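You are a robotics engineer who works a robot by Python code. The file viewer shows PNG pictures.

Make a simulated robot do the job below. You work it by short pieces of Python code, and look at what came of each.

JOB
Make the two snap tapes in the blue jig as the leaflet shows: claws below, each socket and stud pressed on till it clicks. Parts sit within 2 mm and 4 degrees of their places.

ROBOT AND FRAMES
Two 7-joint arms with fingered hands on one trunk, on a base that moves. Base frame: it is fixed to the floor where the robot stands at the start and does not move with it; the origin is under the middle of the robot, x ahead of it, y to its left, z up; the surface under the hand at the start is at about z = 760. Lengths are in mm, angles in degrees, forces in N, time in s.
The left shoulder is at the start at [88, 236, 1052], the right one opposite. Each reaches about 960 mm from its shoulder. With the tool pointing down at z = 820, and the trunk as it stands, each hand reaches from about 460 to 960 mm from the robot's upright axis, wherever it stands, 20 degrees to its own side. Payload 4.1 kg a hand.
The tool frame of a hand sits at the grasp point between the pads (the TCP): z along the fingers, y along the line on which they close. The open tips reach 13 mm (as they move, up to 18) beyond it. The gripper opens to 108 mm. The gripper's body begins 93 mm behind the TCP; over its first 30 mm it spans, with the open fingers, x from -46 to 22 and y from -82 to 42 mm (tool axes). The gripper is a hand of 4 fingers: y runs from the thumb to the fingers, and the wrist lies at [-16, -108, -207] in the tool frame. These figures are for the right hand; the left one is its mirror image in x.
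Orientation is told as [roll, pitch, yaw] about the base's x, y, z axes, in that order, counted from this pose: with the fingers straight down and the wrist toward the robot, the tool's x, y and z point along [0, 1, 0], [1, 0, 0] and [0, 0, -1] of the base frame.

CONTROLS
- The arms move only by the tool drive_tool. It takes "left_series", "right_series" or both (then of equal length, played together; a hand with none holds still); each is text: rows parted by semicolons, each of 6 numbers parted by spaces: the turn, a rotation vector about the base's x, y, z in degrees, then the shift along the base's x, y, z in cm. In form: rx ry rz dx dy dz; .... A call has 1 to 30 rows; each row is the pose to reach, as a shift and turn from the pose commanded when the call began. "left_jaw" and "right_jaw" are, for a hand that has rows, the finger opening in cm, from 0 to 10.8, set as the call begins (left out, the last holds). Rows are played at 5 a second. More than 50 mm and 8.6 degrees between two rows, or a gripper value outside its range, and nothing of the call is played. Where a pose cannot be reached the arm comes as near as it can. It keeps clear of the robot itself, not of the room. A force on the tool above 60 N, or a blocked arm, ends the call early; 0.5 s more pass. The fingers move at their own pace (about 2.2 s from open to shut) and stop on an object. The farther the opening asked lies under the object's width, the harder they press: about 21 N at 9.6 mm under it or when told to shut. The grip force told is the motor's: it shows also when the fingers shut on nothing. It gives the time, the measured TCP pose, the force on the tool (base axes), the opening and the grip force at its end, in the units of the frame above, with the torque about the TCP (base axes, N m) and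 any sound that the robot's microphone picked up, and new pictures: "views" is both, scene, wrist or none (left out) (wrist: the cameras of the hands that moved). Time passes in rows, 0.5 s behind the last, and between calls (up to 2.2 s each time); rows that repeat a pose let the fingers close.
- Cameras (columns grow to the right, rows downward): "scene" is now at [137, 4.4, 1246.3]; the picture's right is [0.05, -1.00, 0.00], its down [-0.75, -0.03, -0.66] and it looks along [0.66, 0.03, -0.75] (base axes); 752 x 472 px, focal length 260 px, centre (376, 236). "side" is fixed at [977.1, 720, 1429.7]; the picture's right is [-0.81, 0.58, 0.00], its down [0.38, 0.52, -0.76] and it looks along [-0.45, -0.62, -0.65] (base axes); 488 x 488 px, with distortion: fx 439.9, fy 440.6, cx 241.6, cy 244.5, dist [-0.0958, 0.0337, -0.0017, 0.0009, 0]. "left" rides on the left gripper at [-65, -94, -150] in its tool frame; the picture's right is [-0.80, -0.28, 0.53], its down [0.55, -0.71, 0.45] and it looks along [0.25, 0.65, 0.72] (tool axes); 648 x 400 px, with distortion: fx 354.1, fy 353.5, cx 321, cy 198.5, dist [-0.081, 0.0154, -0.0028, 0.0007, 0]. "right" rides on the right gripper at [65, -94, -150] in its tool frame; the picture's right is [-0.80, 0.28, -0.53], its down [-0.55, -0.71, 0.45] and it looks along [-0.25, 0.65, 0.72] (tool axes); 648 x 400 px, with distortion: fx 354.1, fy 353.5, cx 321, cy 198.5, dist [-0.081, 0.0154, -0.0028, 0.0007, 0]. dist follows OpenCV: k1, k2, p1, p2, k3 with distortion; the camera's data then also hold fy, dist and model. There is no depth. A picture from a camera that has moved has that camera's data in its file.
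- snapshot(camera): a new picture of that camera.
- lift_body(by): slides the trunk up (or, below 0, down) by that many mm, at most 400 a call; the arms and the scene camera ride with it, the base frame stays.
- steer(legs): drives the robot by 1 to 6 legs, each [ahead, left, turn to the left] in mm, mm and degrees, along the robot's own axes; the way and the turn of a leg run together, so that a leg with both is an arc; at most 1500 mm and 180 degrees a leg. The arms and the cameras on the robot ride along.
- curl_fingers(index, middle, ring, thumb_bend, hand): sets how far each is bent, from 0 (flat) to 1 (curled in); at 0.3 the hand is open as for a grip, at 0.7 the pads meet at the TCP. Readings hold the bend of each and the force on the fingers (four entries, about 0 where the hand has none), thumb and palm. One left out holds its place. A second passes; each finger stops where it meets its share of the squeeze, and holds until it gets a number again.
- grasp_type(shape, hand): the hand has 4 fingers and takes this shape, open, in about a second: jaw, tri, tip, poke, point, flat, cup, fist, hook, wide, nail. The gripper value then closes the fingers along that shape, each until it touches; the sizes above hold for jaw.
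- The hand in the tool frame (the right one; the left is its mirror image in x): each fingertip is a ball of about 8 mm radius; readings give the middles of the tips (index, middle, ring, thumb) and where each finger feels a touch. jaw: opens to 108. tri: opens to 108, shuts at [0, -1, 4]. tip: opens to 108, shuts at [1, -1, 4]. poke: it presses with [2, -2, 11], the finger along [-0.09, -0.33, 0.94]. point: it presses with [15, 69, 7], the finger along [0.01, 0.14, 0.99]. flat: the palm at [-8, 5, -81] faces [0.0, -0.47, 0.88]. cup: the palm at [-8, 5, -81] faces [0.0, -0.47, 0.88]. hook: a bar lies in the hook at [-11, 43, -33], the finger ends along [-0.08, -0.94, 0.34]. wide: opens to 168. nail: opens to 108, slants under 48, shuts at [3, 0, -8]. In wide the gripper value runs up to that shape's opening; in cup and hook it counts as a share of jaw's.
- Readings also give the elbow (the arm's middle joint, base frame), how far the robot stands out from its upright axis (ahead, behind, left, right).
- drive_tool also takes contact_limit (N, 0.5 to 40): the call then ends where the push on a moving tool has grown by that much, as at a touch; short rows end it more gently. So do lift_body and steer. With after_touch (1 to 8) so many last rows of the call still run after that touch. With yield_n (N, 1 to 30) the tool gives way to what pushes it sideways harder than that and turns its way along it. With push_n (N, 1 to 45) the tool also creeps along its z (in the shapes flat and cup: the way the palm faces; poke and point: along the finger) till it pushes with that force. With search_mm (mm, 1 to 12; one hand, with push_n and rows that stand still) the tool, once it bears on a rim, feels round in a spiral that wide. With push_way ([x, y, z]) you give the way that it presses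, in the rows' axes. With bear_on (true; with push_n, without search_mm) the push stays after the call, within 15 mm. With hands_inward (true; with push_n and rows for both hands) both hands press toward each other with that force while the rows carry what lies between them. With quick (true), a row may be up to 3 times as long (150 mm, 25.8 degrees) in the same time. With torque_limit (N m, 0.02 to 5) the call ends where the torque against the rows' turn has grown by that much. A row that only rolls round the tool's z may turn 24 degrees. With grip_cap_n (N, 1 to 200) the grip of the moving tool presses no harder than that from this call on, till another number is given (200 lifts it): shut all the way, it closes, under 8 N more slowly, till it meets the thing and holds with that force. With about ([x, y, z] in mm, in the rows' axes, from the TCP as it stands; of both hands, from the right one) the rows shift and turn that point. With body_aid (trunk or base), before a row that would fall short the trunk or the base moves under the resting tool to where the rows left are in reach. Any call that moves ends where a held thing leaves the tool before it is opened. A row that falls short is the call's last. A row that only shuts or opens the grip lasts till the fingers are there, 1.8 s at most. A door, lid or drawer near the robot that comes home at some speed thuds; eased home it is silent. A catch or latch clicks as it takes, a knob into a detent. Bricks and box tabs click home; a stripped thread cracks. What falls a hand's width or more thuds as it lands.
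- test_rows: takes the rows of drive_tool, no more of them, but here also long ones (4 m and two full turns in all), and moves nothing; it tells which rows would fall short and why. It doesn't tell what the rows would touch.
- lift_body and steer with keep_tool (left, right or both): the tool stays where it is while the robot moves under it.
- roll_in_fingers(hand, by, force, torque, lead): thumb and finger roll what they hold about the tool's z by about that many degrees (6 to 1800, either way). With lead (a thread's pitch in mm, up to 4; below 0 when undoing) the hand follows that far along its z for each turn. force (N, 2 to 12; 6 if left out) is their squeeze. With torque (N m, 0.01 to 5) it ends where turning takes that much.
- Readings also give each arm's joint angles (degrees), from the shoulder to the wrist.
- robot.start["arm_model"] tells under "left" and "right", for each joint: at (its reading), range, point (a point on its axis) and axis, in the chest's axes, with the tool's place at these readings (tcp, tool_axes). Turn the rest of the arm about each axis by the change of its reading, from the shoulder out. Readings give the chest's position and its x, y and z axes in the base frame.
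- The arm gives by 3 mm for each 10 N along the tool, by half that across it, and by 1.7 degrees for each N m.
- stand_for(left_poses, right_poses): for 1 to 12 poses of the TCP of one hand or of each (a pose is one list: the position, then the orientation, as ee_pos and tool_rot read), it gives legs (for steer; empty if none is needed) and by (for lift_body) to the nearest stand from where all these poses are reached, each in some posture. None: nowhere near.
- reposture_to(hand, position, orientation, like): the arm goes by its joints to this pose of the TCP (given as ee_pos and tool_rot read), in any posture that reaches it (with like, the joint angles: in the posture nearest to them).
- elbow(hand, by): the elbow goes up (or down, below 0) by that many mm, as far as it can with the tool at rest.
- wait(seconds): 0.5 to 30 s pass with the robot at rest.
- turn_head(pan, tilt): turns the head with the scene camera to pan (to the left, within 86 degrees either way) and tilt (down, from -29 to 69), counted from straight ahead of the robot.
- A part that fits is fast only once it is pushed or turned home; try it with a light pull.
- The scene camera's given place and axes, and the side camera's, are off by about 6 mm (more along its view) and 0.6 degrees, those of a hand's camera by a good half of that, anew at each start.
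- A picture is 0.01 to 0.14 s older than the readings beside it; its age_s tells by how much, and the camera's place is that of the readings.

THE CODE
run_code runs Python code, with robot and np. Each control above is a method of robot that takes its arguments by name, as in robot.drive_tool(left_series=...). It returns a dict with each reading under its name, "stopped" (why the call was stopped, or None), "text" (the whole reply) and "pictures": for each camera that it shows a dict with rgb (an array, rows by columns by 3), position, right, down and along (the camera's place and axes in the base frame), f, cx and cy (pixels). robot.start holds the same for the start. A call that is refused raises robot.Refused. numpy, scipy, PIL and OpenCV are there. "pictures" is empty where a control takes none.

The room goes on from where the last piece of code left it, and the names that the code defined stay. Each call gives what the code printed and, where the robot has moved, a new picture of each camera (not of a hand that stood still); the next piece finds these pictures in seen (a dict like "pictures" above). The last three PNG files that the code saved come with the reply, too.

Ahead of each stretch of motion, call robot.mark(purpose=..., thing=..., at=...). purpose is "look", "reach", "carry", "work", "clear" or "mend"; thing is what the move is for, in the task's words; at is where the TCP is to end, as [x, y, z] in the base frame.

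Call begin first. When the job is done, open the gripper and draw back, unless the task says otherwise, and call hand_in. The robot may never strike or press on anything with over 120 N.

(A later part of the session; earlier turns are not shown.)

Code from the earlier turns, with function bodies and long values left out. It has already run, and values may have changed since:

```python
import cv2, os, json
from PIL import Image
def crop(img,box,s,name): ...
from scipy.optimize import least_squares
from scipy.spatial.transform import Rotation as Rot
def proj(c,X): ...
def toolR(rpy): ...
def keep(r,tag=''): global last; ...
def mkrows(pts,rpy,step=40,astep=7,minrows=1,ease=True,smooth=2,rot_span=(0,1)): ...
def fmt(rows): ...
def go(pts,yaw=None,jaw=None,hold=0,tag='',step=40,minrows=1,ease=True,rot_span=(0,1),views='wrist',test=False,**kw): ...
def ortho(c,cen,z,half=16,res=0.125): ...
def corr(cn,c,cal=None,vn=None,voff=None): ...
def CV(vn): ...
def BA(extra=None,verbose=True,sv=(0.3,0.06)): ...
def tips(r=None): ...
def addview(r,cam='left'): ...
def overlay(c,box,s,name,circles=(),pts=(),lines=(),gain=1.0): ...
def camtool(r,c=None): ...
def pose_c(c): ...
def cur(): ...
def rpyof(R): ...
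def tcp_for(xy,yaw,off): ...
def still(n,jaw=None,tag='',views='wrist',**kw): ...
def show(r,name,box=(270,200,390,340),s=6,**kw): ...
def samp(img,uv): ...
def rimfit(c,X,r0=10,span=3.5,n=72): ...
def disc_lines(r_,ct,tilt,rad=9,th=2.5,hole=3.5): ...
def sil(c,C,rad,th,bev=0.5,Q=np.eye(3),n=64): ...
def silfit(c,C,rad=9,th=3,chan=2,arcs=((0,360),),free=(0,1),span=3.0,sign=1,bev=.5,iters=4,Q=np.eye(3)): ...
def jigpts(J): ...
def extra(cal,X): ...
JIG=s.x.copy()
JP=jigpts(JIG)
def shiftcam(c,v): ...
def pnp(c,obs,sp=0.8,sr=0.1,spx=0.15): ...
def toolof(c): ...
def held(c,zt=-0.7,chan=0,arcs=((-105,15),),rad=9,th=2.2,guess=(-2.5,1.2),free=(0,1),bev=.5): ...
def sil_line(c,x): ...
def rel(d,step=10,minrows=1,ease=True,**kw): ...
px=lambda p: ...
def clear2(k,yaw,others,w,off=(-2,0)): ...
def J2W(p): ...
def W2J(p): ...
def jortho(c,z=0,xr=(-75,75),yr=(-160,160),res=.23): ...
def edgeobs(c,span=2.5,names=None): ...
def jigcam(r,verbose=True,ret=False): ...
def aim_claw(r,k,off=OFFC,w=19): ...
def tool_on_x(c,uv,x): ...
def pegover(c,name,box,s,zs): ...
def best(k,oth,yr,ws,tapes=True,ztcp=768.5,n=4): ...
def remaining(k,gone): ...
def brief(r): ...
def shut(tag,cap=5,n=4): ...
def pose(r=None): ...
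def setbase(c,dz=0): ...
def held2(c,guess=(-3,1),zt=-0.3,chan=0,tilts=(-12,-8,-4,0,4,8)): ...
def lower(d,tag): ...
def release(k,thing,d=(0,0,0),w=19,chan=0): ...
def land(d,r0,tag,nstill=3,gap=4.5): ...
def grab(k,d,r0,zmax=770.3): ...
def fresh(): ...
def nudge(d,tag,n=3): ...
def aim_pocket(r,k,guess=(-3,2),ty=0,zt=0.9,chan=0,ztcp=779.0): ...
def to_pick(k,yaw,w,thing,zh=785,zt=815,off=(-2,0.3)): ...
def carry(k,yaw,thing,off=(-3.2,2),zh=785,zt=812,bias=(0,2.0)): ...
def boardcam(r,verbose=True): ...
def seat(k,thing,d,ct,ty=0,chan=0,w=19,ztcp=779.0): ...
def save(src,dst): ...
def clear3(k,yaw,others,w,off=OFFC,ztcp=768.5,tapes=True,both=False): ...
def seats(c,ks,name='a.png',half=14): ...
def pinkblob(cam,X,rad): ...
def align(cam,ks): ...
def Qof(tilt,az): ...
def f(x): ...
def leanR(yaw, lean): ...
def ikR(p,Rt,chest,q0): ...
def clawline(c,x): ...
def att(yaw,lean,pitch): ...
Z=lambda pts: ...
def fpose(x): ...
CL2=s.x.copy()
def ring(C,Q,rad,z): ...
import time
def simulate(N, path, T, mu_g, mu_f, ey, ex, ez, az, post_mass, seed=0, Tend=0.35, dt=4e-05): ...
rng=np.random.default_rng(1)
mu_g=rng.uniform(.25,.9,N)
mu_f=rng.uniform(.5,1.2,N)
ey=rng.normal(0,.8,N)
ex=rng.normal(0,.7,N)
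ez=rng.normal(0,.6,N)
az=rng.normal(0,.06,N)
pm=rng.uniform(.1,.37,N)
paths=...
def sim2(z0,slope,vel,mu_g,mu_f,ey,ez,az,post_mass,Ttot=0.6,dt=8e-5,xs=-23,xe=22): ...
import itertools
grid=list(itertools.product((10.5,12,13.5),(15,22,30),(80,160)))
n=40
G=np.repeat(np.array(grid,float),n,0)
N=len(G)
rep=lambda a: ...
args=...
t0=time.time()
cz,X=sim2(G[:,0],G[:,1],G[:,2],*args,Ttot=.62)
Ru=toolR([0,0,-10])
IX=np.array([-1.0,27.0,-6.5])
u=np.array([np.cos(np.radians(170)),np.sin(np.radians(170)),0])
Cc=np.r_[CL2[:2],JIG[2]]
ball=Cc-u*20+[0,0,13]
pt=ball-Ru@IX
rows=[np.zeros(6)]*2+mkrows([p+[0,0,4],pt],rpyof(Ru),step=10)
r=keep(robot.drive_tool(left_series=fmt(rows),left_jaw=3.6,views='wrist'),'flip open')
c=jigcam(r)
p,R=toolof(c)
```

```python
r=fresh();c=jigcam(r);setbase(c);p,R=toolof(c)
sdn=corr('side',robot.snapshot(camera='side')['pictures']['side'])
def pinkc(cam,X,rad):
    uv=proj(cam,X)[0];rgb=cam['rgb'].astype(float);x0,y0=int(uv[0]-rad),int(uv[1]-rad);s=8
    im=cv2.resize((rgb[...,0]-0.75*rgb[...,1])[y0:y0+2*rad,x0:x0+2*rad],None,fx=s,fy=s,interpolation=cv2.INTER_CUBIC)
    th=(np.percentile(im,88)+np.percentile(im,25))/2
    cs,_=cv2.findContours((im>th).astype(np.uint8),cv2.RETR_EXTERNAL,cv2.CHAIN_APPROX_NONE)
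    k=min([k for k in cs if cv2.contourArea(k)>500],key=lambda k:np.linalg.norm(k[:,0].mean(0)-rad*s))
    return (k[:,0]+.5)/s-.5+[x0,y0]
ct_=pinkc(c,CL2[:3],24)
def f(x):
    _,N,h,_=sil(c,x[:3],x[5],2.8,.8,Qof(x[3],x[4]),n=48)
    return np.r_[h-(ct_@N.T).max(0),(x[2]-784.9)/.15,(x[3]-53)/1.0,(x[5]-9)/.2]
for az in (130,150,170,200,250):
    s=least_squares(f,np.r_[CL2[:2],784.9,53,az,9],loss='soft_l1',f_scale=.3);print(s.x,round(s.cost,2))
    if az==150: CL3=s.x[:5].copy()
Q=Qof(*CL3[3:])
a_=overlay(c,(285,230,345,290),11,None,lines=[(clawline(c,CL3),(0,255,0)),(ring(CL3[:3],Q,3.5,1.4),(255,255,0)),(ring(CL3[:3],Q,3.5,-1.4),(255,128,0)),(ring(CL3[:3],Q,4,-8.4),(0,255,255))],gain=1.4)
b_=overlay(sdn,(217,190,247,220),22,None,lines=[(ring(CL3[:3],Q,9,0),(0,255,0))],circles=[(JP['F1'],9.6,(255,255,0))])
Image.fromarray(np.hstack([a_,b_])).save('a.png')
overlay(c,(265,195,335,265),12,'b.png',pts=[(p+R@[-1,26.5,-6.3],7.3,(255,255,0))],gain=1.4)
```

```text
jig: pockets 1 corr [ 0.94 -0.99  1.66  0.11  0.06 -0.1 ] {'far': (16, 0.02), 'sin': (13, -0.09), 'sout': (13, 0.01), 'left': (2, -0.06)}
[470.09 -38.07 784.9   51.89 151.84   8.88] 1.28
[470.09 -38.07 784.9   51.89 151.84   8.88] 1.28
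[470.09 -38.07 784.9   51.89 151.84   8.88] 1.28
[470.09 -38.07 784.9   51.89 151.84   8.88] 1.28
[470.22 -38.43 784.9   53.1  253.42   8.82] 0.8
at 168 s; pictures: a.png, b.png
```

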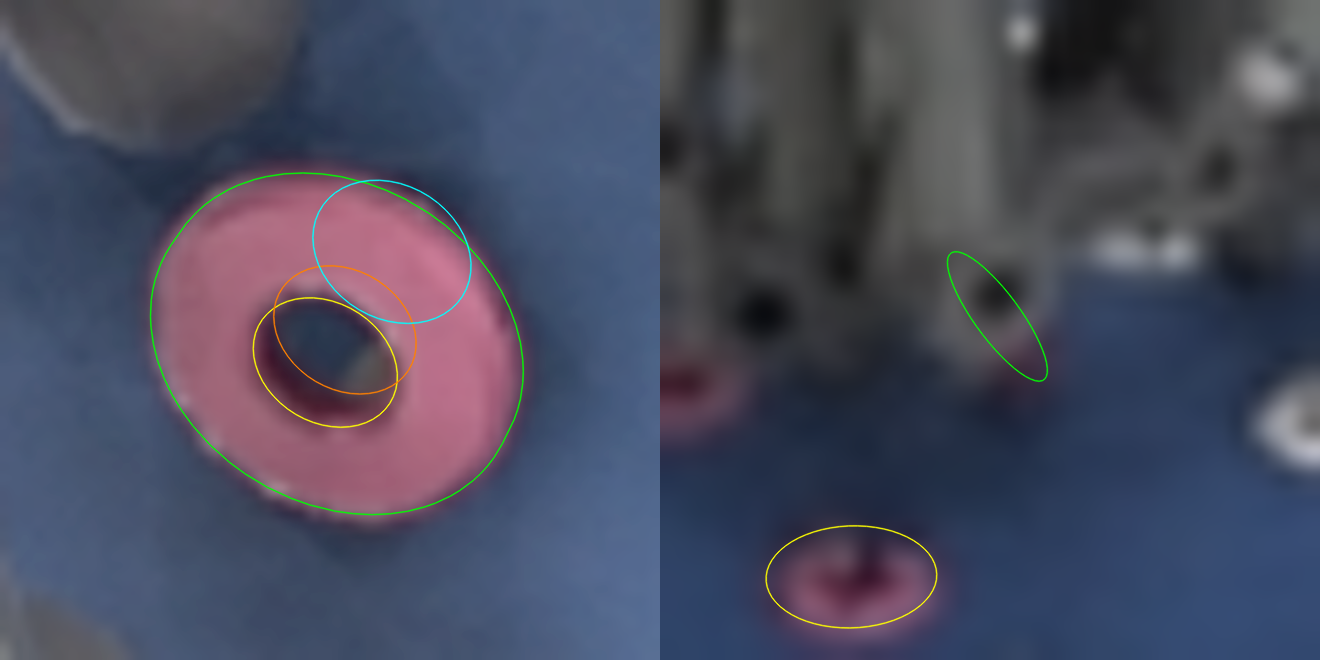

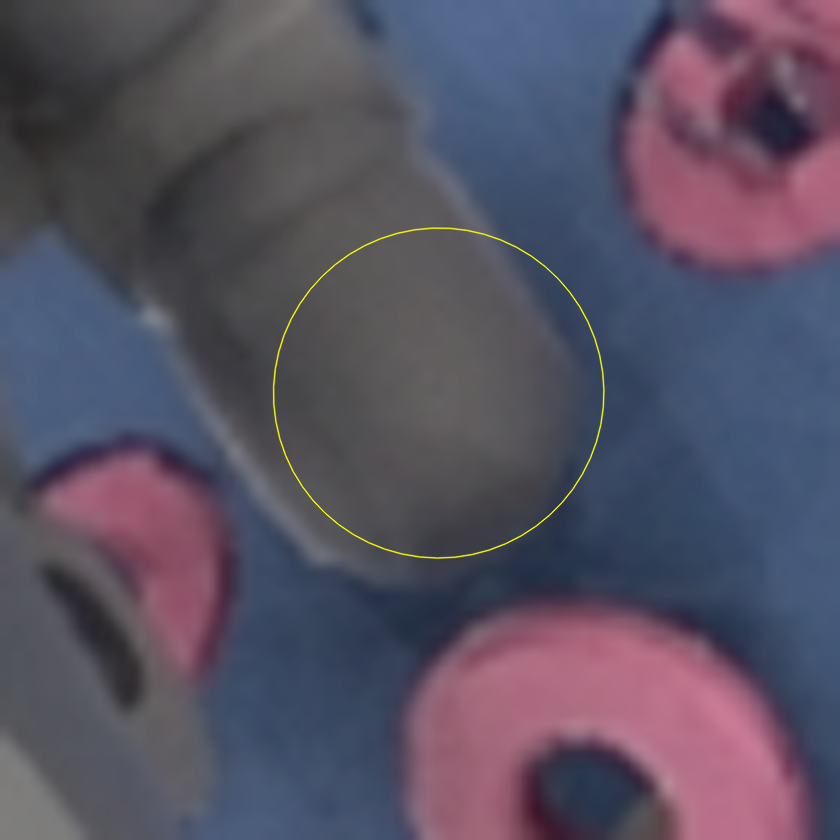

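```python
IX=np.array([0.3,26.0,-6.4]);az=np.radians(CL3[4]);u=np.array([np.cos(az),np.sin(az),0]);vv=np.array([-u[1],u[0],0])
Cc=np.r_[CL3[:2],JIG[2]];ball=Cc-u*18.8+[0,0,10.0]
Ru=toolR([0,0,-15]);pt=ball-Ru@IX;print(pt-p)
r=go([pt],-15,step=4,hold=1,tag='flick start')
c=jigcam(r);setbase(c);p,R=toolof(c)
ct_=pinkc(c,CL3[:3],24);s=least_squares(f,np.r_[CL3,9],loss='soft_l1',f_scale=.3);print(s.x);CL4=s.x[:5].copy()
b=p+R@IX-np.r_[CL4[:2],JIG[2]];print('ball along,side,up',b@u,b@vv,b[2])
overlay(c,(265,195,355,295),9,'a.png',pts=[(p+R@IX,7.3,(255,255,0))],lines=[(clawline(c,CL4),(0,255,0))],gain=1.4)
```

```text
[-1.41 -3.54 -3.71]
t 169.3 stop None pos [462.03 -38.62 781.36] rot [ -0.03  -0.06 -14.97] F [0.8, 0.2, -0.1] T [0.03, 0.0, 0.01] w 35.8 g 0.0 ff [0.1, 0.1, 0.0, 0.0, 0.1, 0.1]
   tips [-1.2, 25.2, -7.1] [1.1, -26.5, -9.1] touch None meanF None
jig: pockets 1 corr [ 0.19 -0.87 -1.12  0.13  0.11 -0.14] {'far': (15, 0.04), 'sin': (14, -0.05), 'sout': (14, -0.02), 'left': (3, -0.04)}
[470.04 -38.07 784.9   52.84 151.73   8.9 ]
ball along,side,up -18.838458935033554 -1.2081355718119031 9.903456718996495
at 169 s; pictures: scene, left, side, a.png
```

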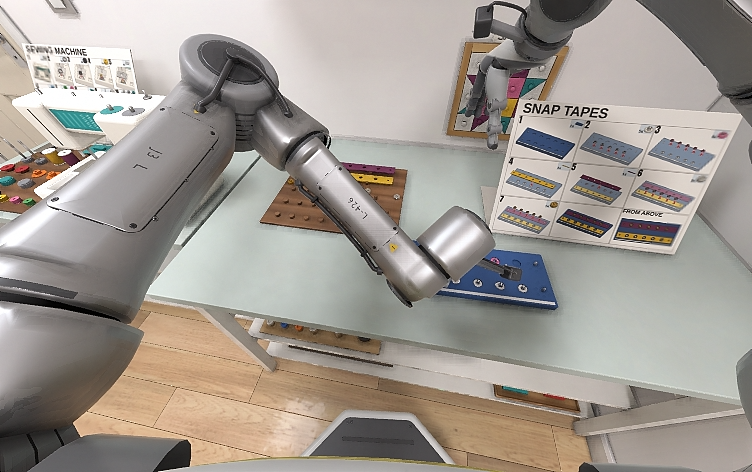

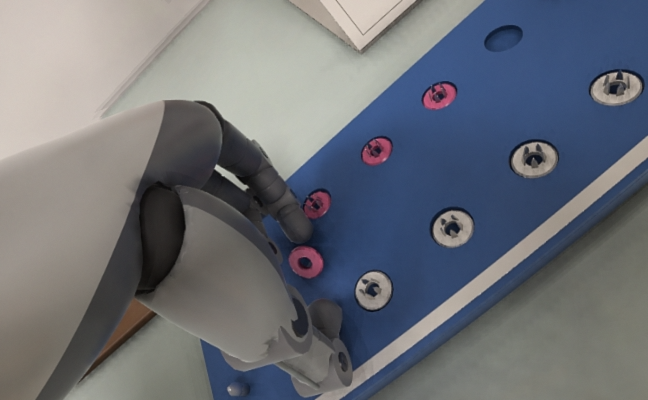

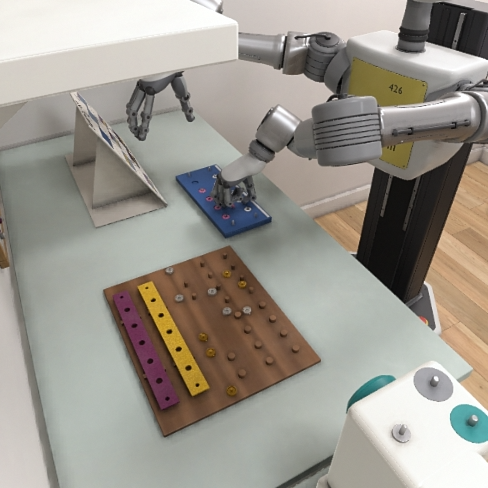

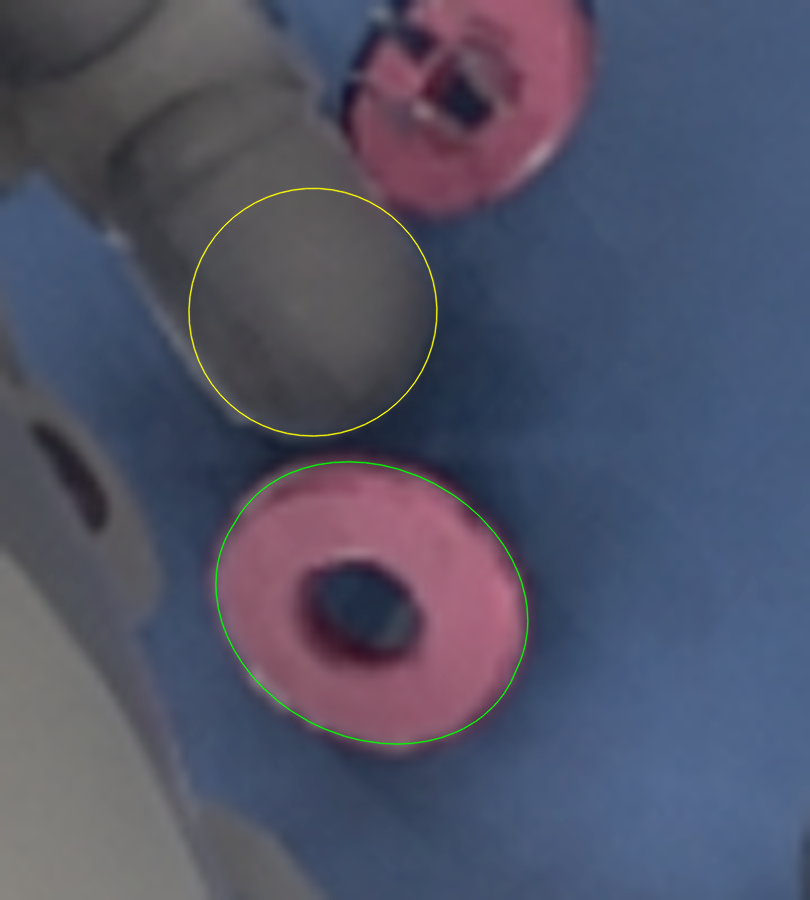

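```python
r=nudge(vv*0.9+u*0.5,'flick centre',n=2)
c=jigcam(r);setbase(c);p,R=toolof(c);b=p+R@IX-np.r_[CL4[:2],JIG[2]];print('ball along,side,up',b@u,b@vv,b[2])
if abs(b@vv+0.3)<0.7:
    st=u*19+np.array([0,0,19*np.tan(np.radians(28))])
    robot.mark(purpose='mend',thing='pink claw',at=list(p+2*st))
    r=keep(robot.drive_tool(left_series=fmt([np.r_[0,0,0,st/10],np.r_[0,0,0,2*st/10]]),views='wrist'),'flick');brief(r)
r=fresh();c=jigcam(r);setbase(c)
overlay(c,(260,160,440,340),5,'a.png',gain=1.3)
crop(robot.snapshot(camera='side')['pictures']['side']['rgb'],(205,180,265,235),14,'b.png')
```

```text
t 169.8 stop None pos [460.38 -40.57 779.98] rot [ -0.06  -0.03 -15.03] F [0.0, 0.8, 0.3] T [-0.01, 0.01, -0.03] w 35.8 g 0.1 ff [0.1, 0.1, 0.1, 0.0, 0.1, 0.0]
   tips [-1.2, 25.2, -7.1] [1.1, -26.5, -9.1] touch None meanF None
jig: pockets 1 corr [ 0.58 -0.25  0.34  0.12  0.07 -0.06] {'far': (15, 0.01), 'sin': (14, -0.05), 'sout': (14, -0.0), 'left': (4, -0.03)}
ball along,side,up -18.347444589614607 0.439723186736515 10.043006166663758
jig: pockets 1 corr [ 0.59 -0.24  0.34  0.11  0.08 -0.06] {'far': (15, 0.01), 'sin': (14, -0.05), 'sout': (14, -0.0), 'left': (4, -0.04)}
at 170 s; pictures: scene, side, a.png, b.png
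```

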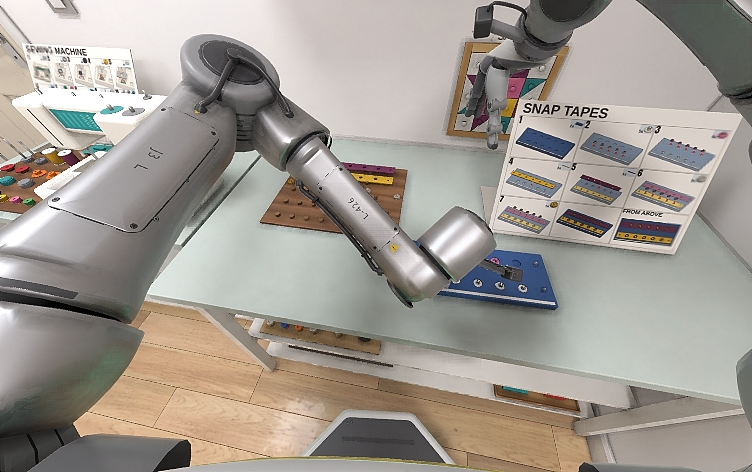

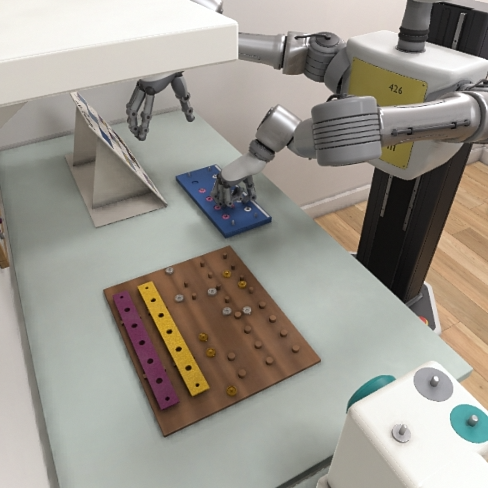

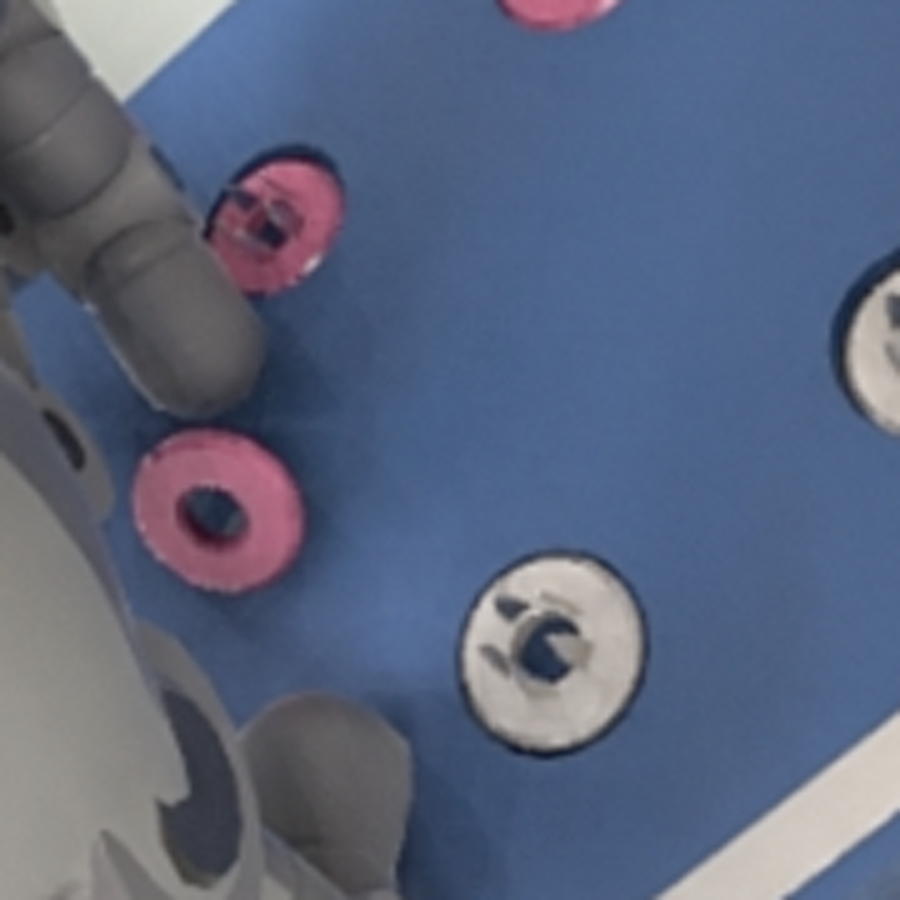

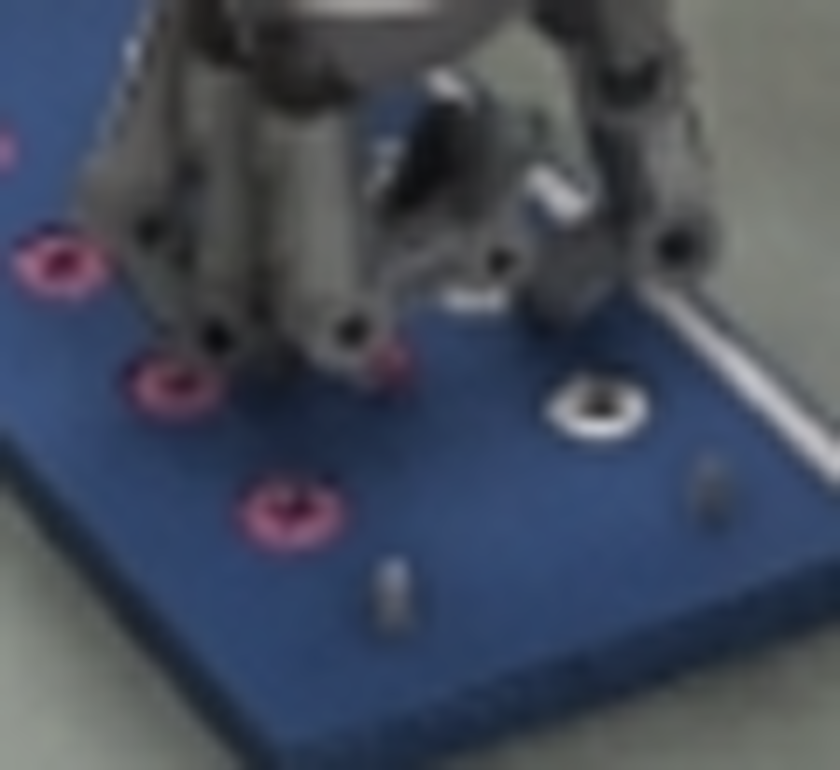

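```python
st=u*19+np.array([0,0,19*np.tan(np.radians(28))])
robot.mark(purpose='mend',thing='pink claw',at=list(p+2*st))
r=keep(robot.drive_tool(left_series=fmt([np.r_[0,0,0,(st-vv*.9)/10],np.r_[0,0,0,(2*st-vv*.9)/10]]),views='wrist'),'flick');brief(r)
r=fresh();c=jigcam(r);setbase(c)
overlay(c,(260,160,440,340),5,'a.png',gain=1.3)
crop(robot.snapshot(camera='side')['pictures']['side']['rgb'],(205,180,265,235),14,'b.png')
```

```text
t 170.7 stop None pos [428.07 -20.67 800.3 ] rot [ -0.09  -0.12 -15.02] F [0.3, -0.4, 0.3] T [0.01, -0.01, 0.04] w 35.8 g 0.0 ff [0.1, 0.0, 0.0, 0.0, 0.0, 0.1]
   tips [-1.2, 25.2, -7.1] [1.1, -26.5, -9.1] touch None meanF None
jig: pockets 1 corr [ 0.49 -0.16  0.09  0.01 -0.01 -0.02] {'far': (17, 0.01), 'sin': (18, -0.0), 'sout': (17, -0.0)}
at 171 s; pictures: scene, left, side, a.png, b.png
```

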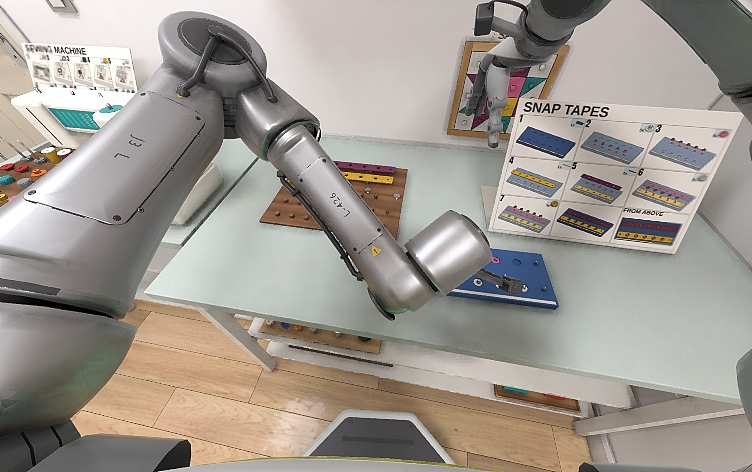

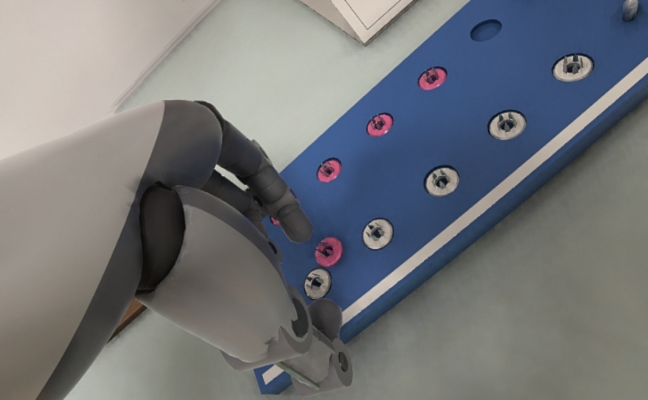

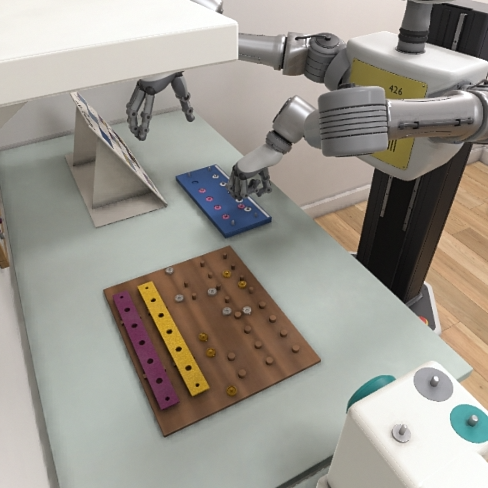

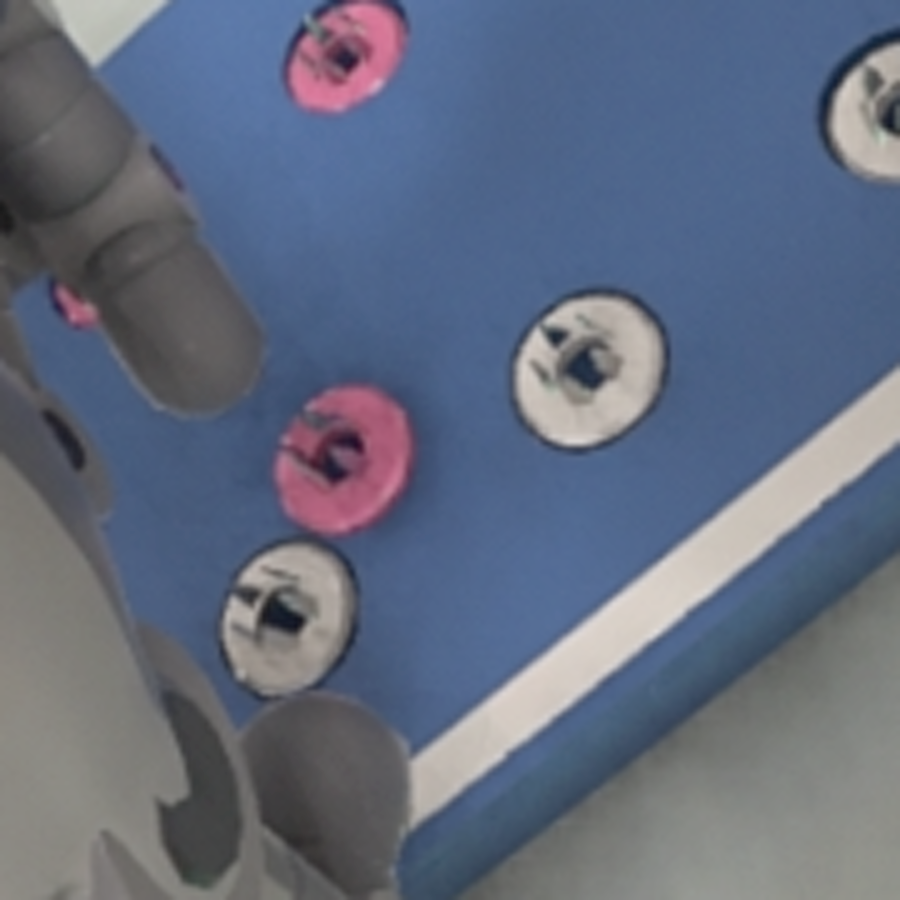

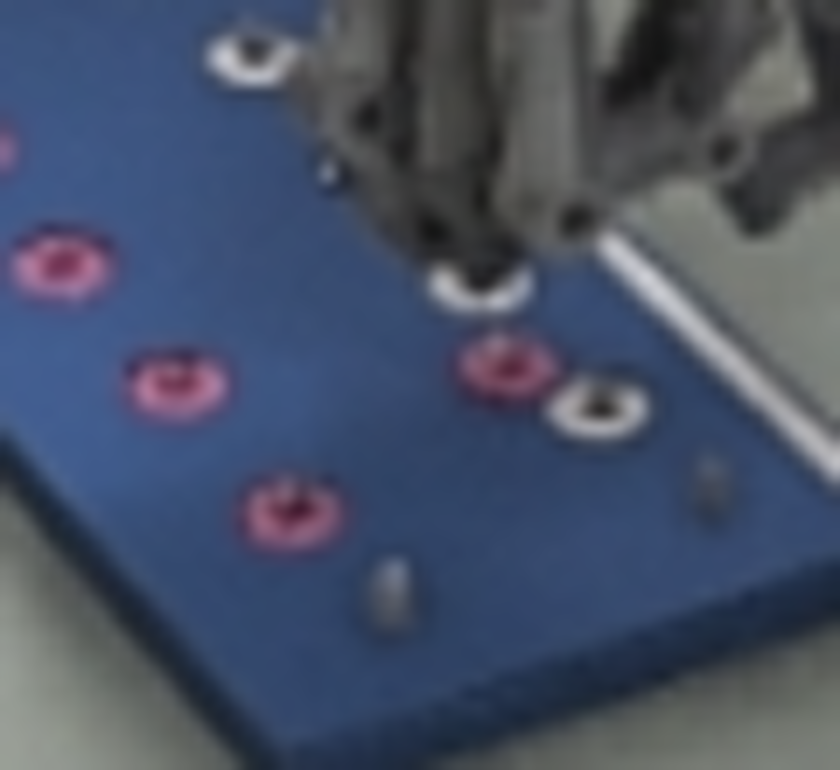

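```python
r=fresh();c=jigcam(r);setbase(c);p,R=toolof(c);print(p,rpyof(R),r['left_ee_pos'])
x,e=silfit(c,np.array([451,-29,JIG[2]+1.3]),8.85,2.6,0,((-120,-5),(165,215)),span=6,iters=6,bev=.7);print(x,e,W2J(x[:3]))
print(W2J(JP['N1']),W2J(JP['N2']))
Image.fromarray(c['rgb']).save('a.png')
uv=proj(c,x[:3])[0].astype(int);print(uv)
overlay(c,(uv[0]-80,uv[1]-60,uv[0]+80,uv[1]+60),6,'b.png',lines=[(sil_line(c,x),(0,255,0))],gain=1.3)
o,_,_=ortho(c,x[:3],JIG[2]+1.5,(45,60),0.12);Image.fromarray(o).save('c.png')
```

```text
jig: pockets 1 corr [ 0.5  -0.15  0.08  0.01 -0.02 -0.02] {'far': (17, 0.01), 'sin': (18, 0.0), 'sout': (17, 0.0)}
[428.62 -20.82 800.41] [ -0.07  -0.13 -15.04] [427.0, -19.8, 799.6]
[451.7  -26.15 777.9    8.85   2.6 ] 0.15827704193702974 [-20.63  74.11   1.3 ]
[-31.88  90.     0.  ] [-31.88  45.     0.  ]
[328 251]
at 171 s; pictures: a.png, b.png, c.png
```

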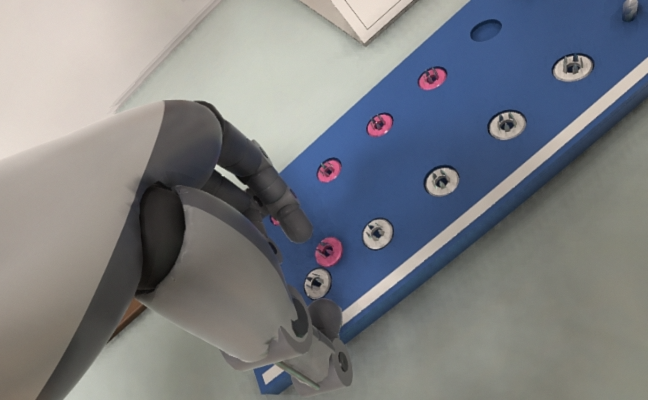

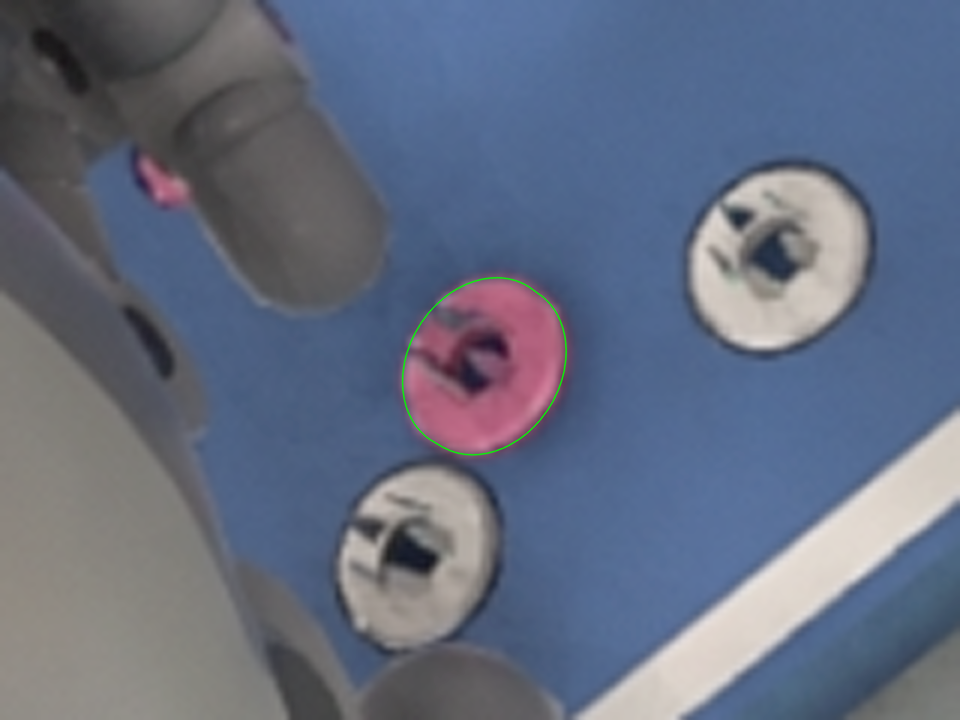

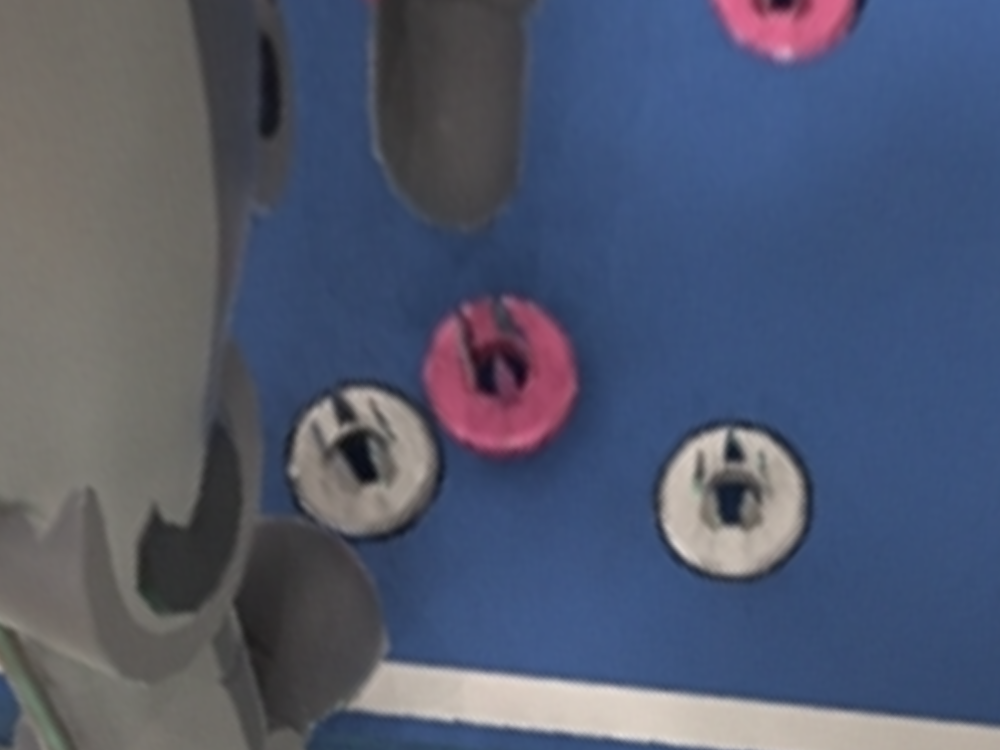

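```python
PX=x[:3].copy();yaw=5
t=tcp_for(PX,yaw,(-1.5,0));print(t)
t5=tcp_for(JP['F5'],yaw,(-2.5,1.5))
print(go([[*t,796],[*t5,800],[*t5,780]],yaw,test=True)['text'][:300])
robot.mark(purpose='mend',thing='fallen pink claw',at=[*t,779])
r=go([[*t,796]],yaw,jaw=19,hold=2,step=15,tag='PX hover')
c=jigcam(r);setbase(c);p,R=toolof(c)
x,e=silfit(c,PX,8.85,2.6,0,((-120,-5),(165,215)),bev=.7)
d=np.r_[x[:2]-(p+R@np.r_[-1.5,0,0])[:2],778.3-p[2]];print(x,e,p,rpyof(R),'d',d)
T_=p+np.array(r['left_fingertips'])@R.T
overlay(c,(240,190,440,380),5,'a.png',circles=[(np.r_[T_[i][:2]+d[:2],777],8,(255,255,0)) for i in (0,3)],lines=[(sil_line(c,x),(0,255,0))],gain=1.2)
```

```text
[451.57 -24.66]
every row is in reach
left fingertips at the last pose, as now bent (base frame): [[507.0, -191.0, 788.0], [478.0, -183.0, 831.0], [473.0, -166.0, 840.0], [456.0, -193.0, 789.0]]
t 172.2 stop None pos [450.29 -23.5  795.56] rot [0.14 0.12 4.95] F [0.5, -0.3, 0.0] T [-0.01, 0.01, 0.0] w 17.7 g 0.1 ff [0.0, 0.0, 0.0, 0.0, 0.1, 0.0]
   tips [-2.3, 18.3, -7.2] [-1.3, -17.3, -8.0] touch None meanF [-0.12, 0.23, 0.26]
jig: pockets 0 corr [ 0.83 -0.55 -0.19 -0.01 -0.02 -0.02] {'far': (20, 0.01), 'sin': (11, -0.05), 'sout': (12, 0.05), 'sl': (3, -0.08)}
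[451.43 -25.39 777.9    8.85   2.6 ] 0.255972057886505 [451.2  -24.11 795.39] [0.13 0.1  4.93] d [  0.09   0.21 -17.09]
at 172 s; pictures: scene, left, side, a.png
```

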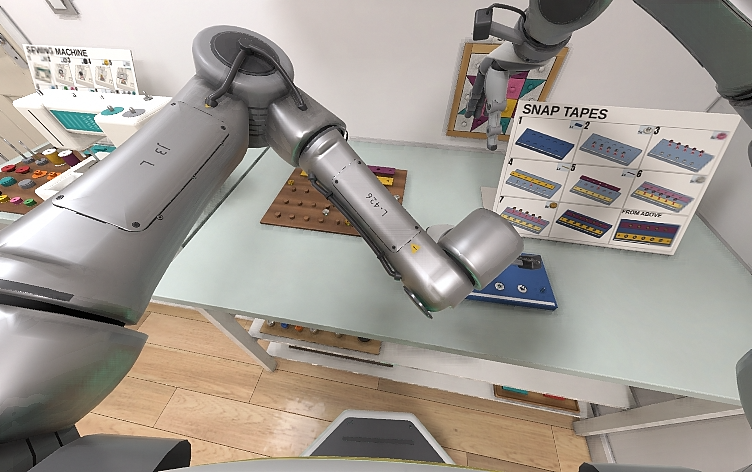

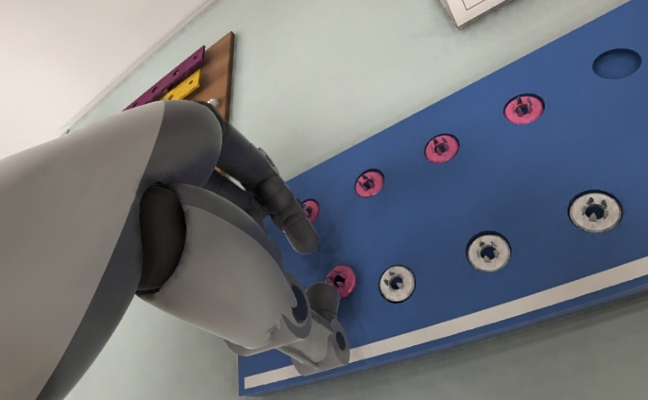

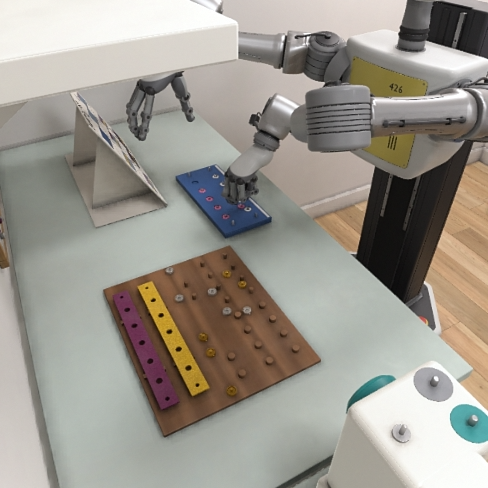

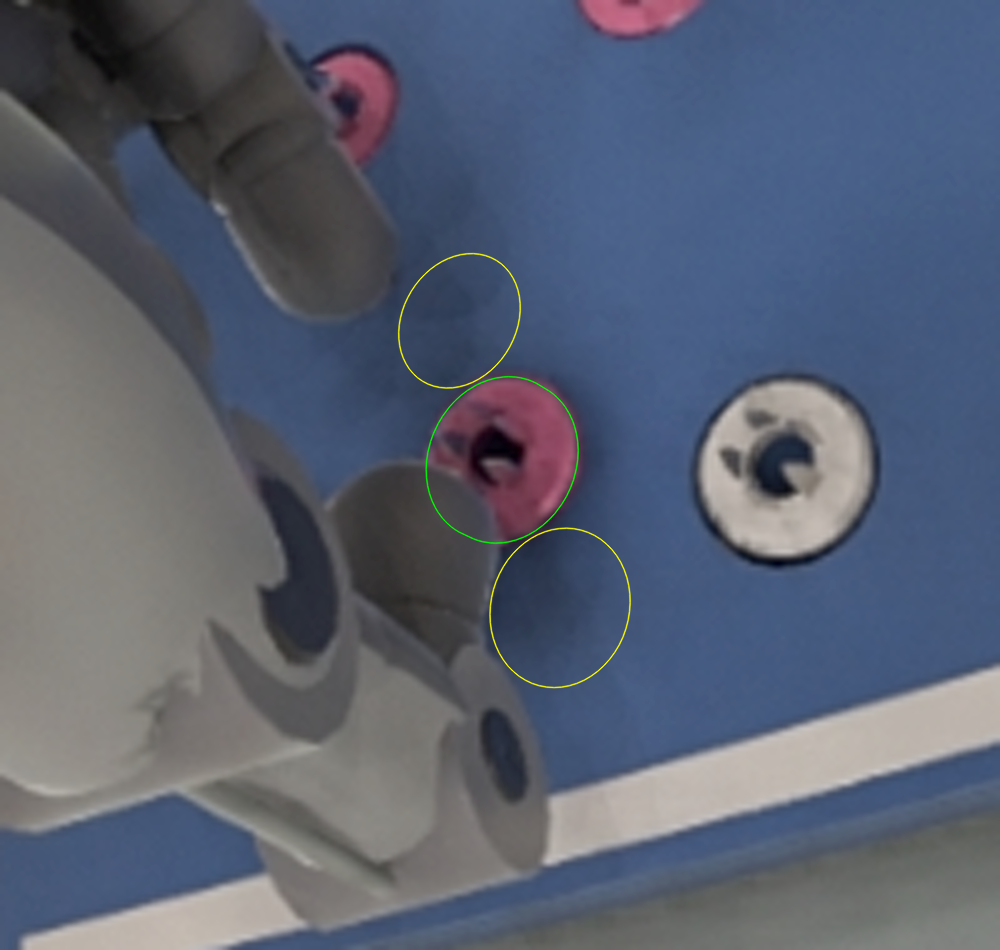

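```python
x2,e=silfit(c,PX,8.85,2.6,0,((-140,40),),bev=.7);print(x2,e)
d=np.r_[x2[:2]-(p+R@np.r_[-1.3,0,0])[:2],778.3-p[2]];print(d)
r=land(d,r,'PX land')
c=jigcam(r);p,R=toolof(c);print('landed',p)
x3,e=silfit(c,x2[:3],8.85,2.6,0,((-100,15),),bev=.7);print((x3[:3]-p)@R,e)
show(r,'c.png',box=(280,220,380,320),s=8,gain=1.3);
```

```text
[451.44 -25.35 777.9    8.85   2.6 ] 0.2277024829330389
[  0.12   0.06 -17.09]
t 173.6 stop None pos [449.94 -24.04 778.73] rot [0.04 0.07 4.95] F [0.2, -0.5, 2.8] T [-0.01, -0.04, 0.0] w 18.2 g 0.0 ff [2.4, 0.0, 0.0, 0.0, 0.0, 0.1]
   tips [-2.0, 17.4, -7.2] [-1.3, -17.3, -8.0] touch [[-7.0, 15.3, 0.8], None, None, None] meanF [0.42, -0.1, 0.45]
jig: pockets 0 corr [ 1.66 -0.77 -0.64  0.03 -0.02 -0.05] {'far': (17, -0.0), 'sin': (10, -0.05), 'sout': (12, 0.05), 'left': (1, -0.12), 'sl': (3, 0.08)}
landed [451.71 -24.8  778.15]
[-0.53 -0.3   0.26] 0.23283122062644795
at 174 s; pictures: scene, left, side, c.png
```

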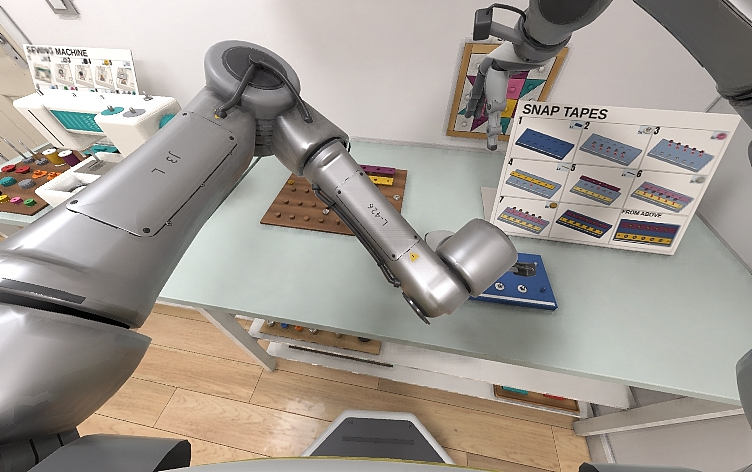

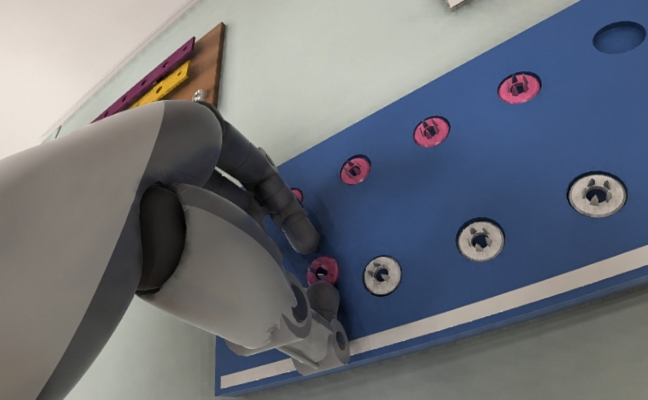

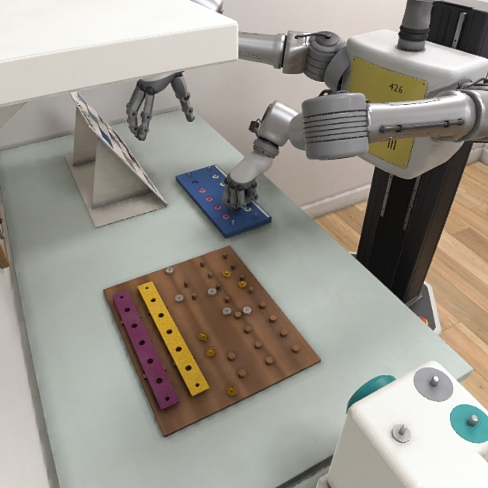

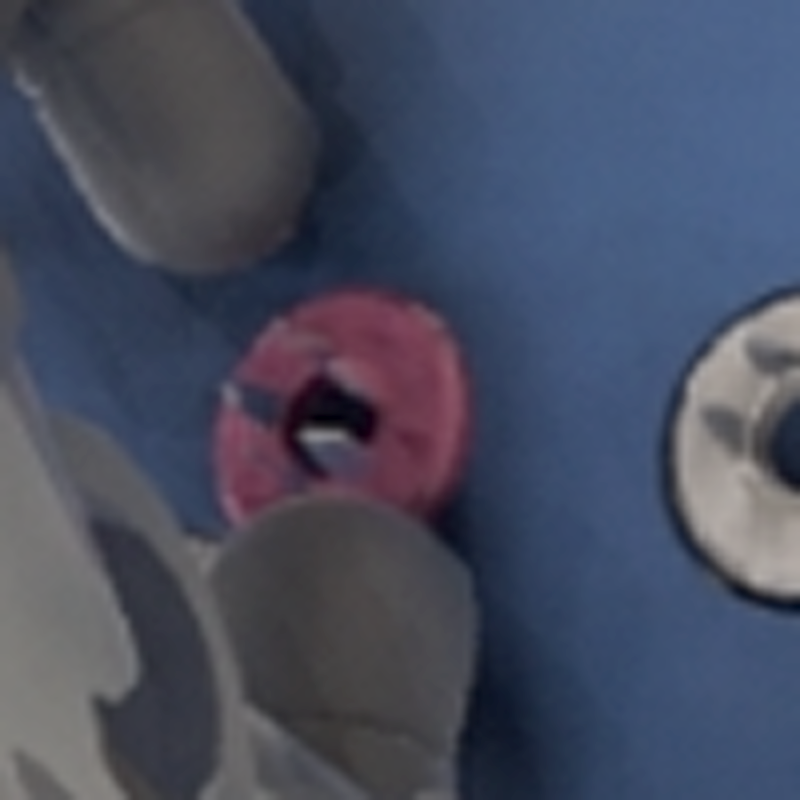

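```python
r=shut('PX shut');c=jigcam(r);setbase(c,-1);p,R=toolof(c)
for ty,x,e,Q in held2(c,(-1.5,1),0.3,0,(-8,0,8)): print(ty,(x[:3]-p)@R,round(e,2))
show(r,'c.png',box=(280,220,380,320),s=8,gain=1.3);
```

```text
t 175.3 stop None pos [449.45 -24.03 778.78] rot [0.06 0.11 4.94] F [-0.6, 0.5, 3.0] T [-0.01, 0.02, 0.03] w 10.1 g 5.5 ff [6.5, 0.0, 0.0, 0.0, 5.5, 0.0]
   tips [-2.6, 14.3, -7.8] [-1.0, -11.1, -9.6] touch [[-2.9, 9.6, -1.7], None, None, [-2.7, -7.9, -0.7]] meanF [0.18, 0.28, 3.61]
jig: pockets 0 corr [ 1.59 -0.84 -0.57  0.02 -0.02 -0.04] {'far': (17, 0.0), 'sin': (10, -0.06), 'sout': (11, 0.04), 'left': (1, -0.1), 'sl': (3, 0.05)}
-8 [-1.91  2.06  0.3 ] 0.2
0 [-1.47  2.67  0.3 ] 0.29
8 [-1.12  3.2   0.3 ] 0.28
at 175 s; pictures: scene, left, side, c.png
```

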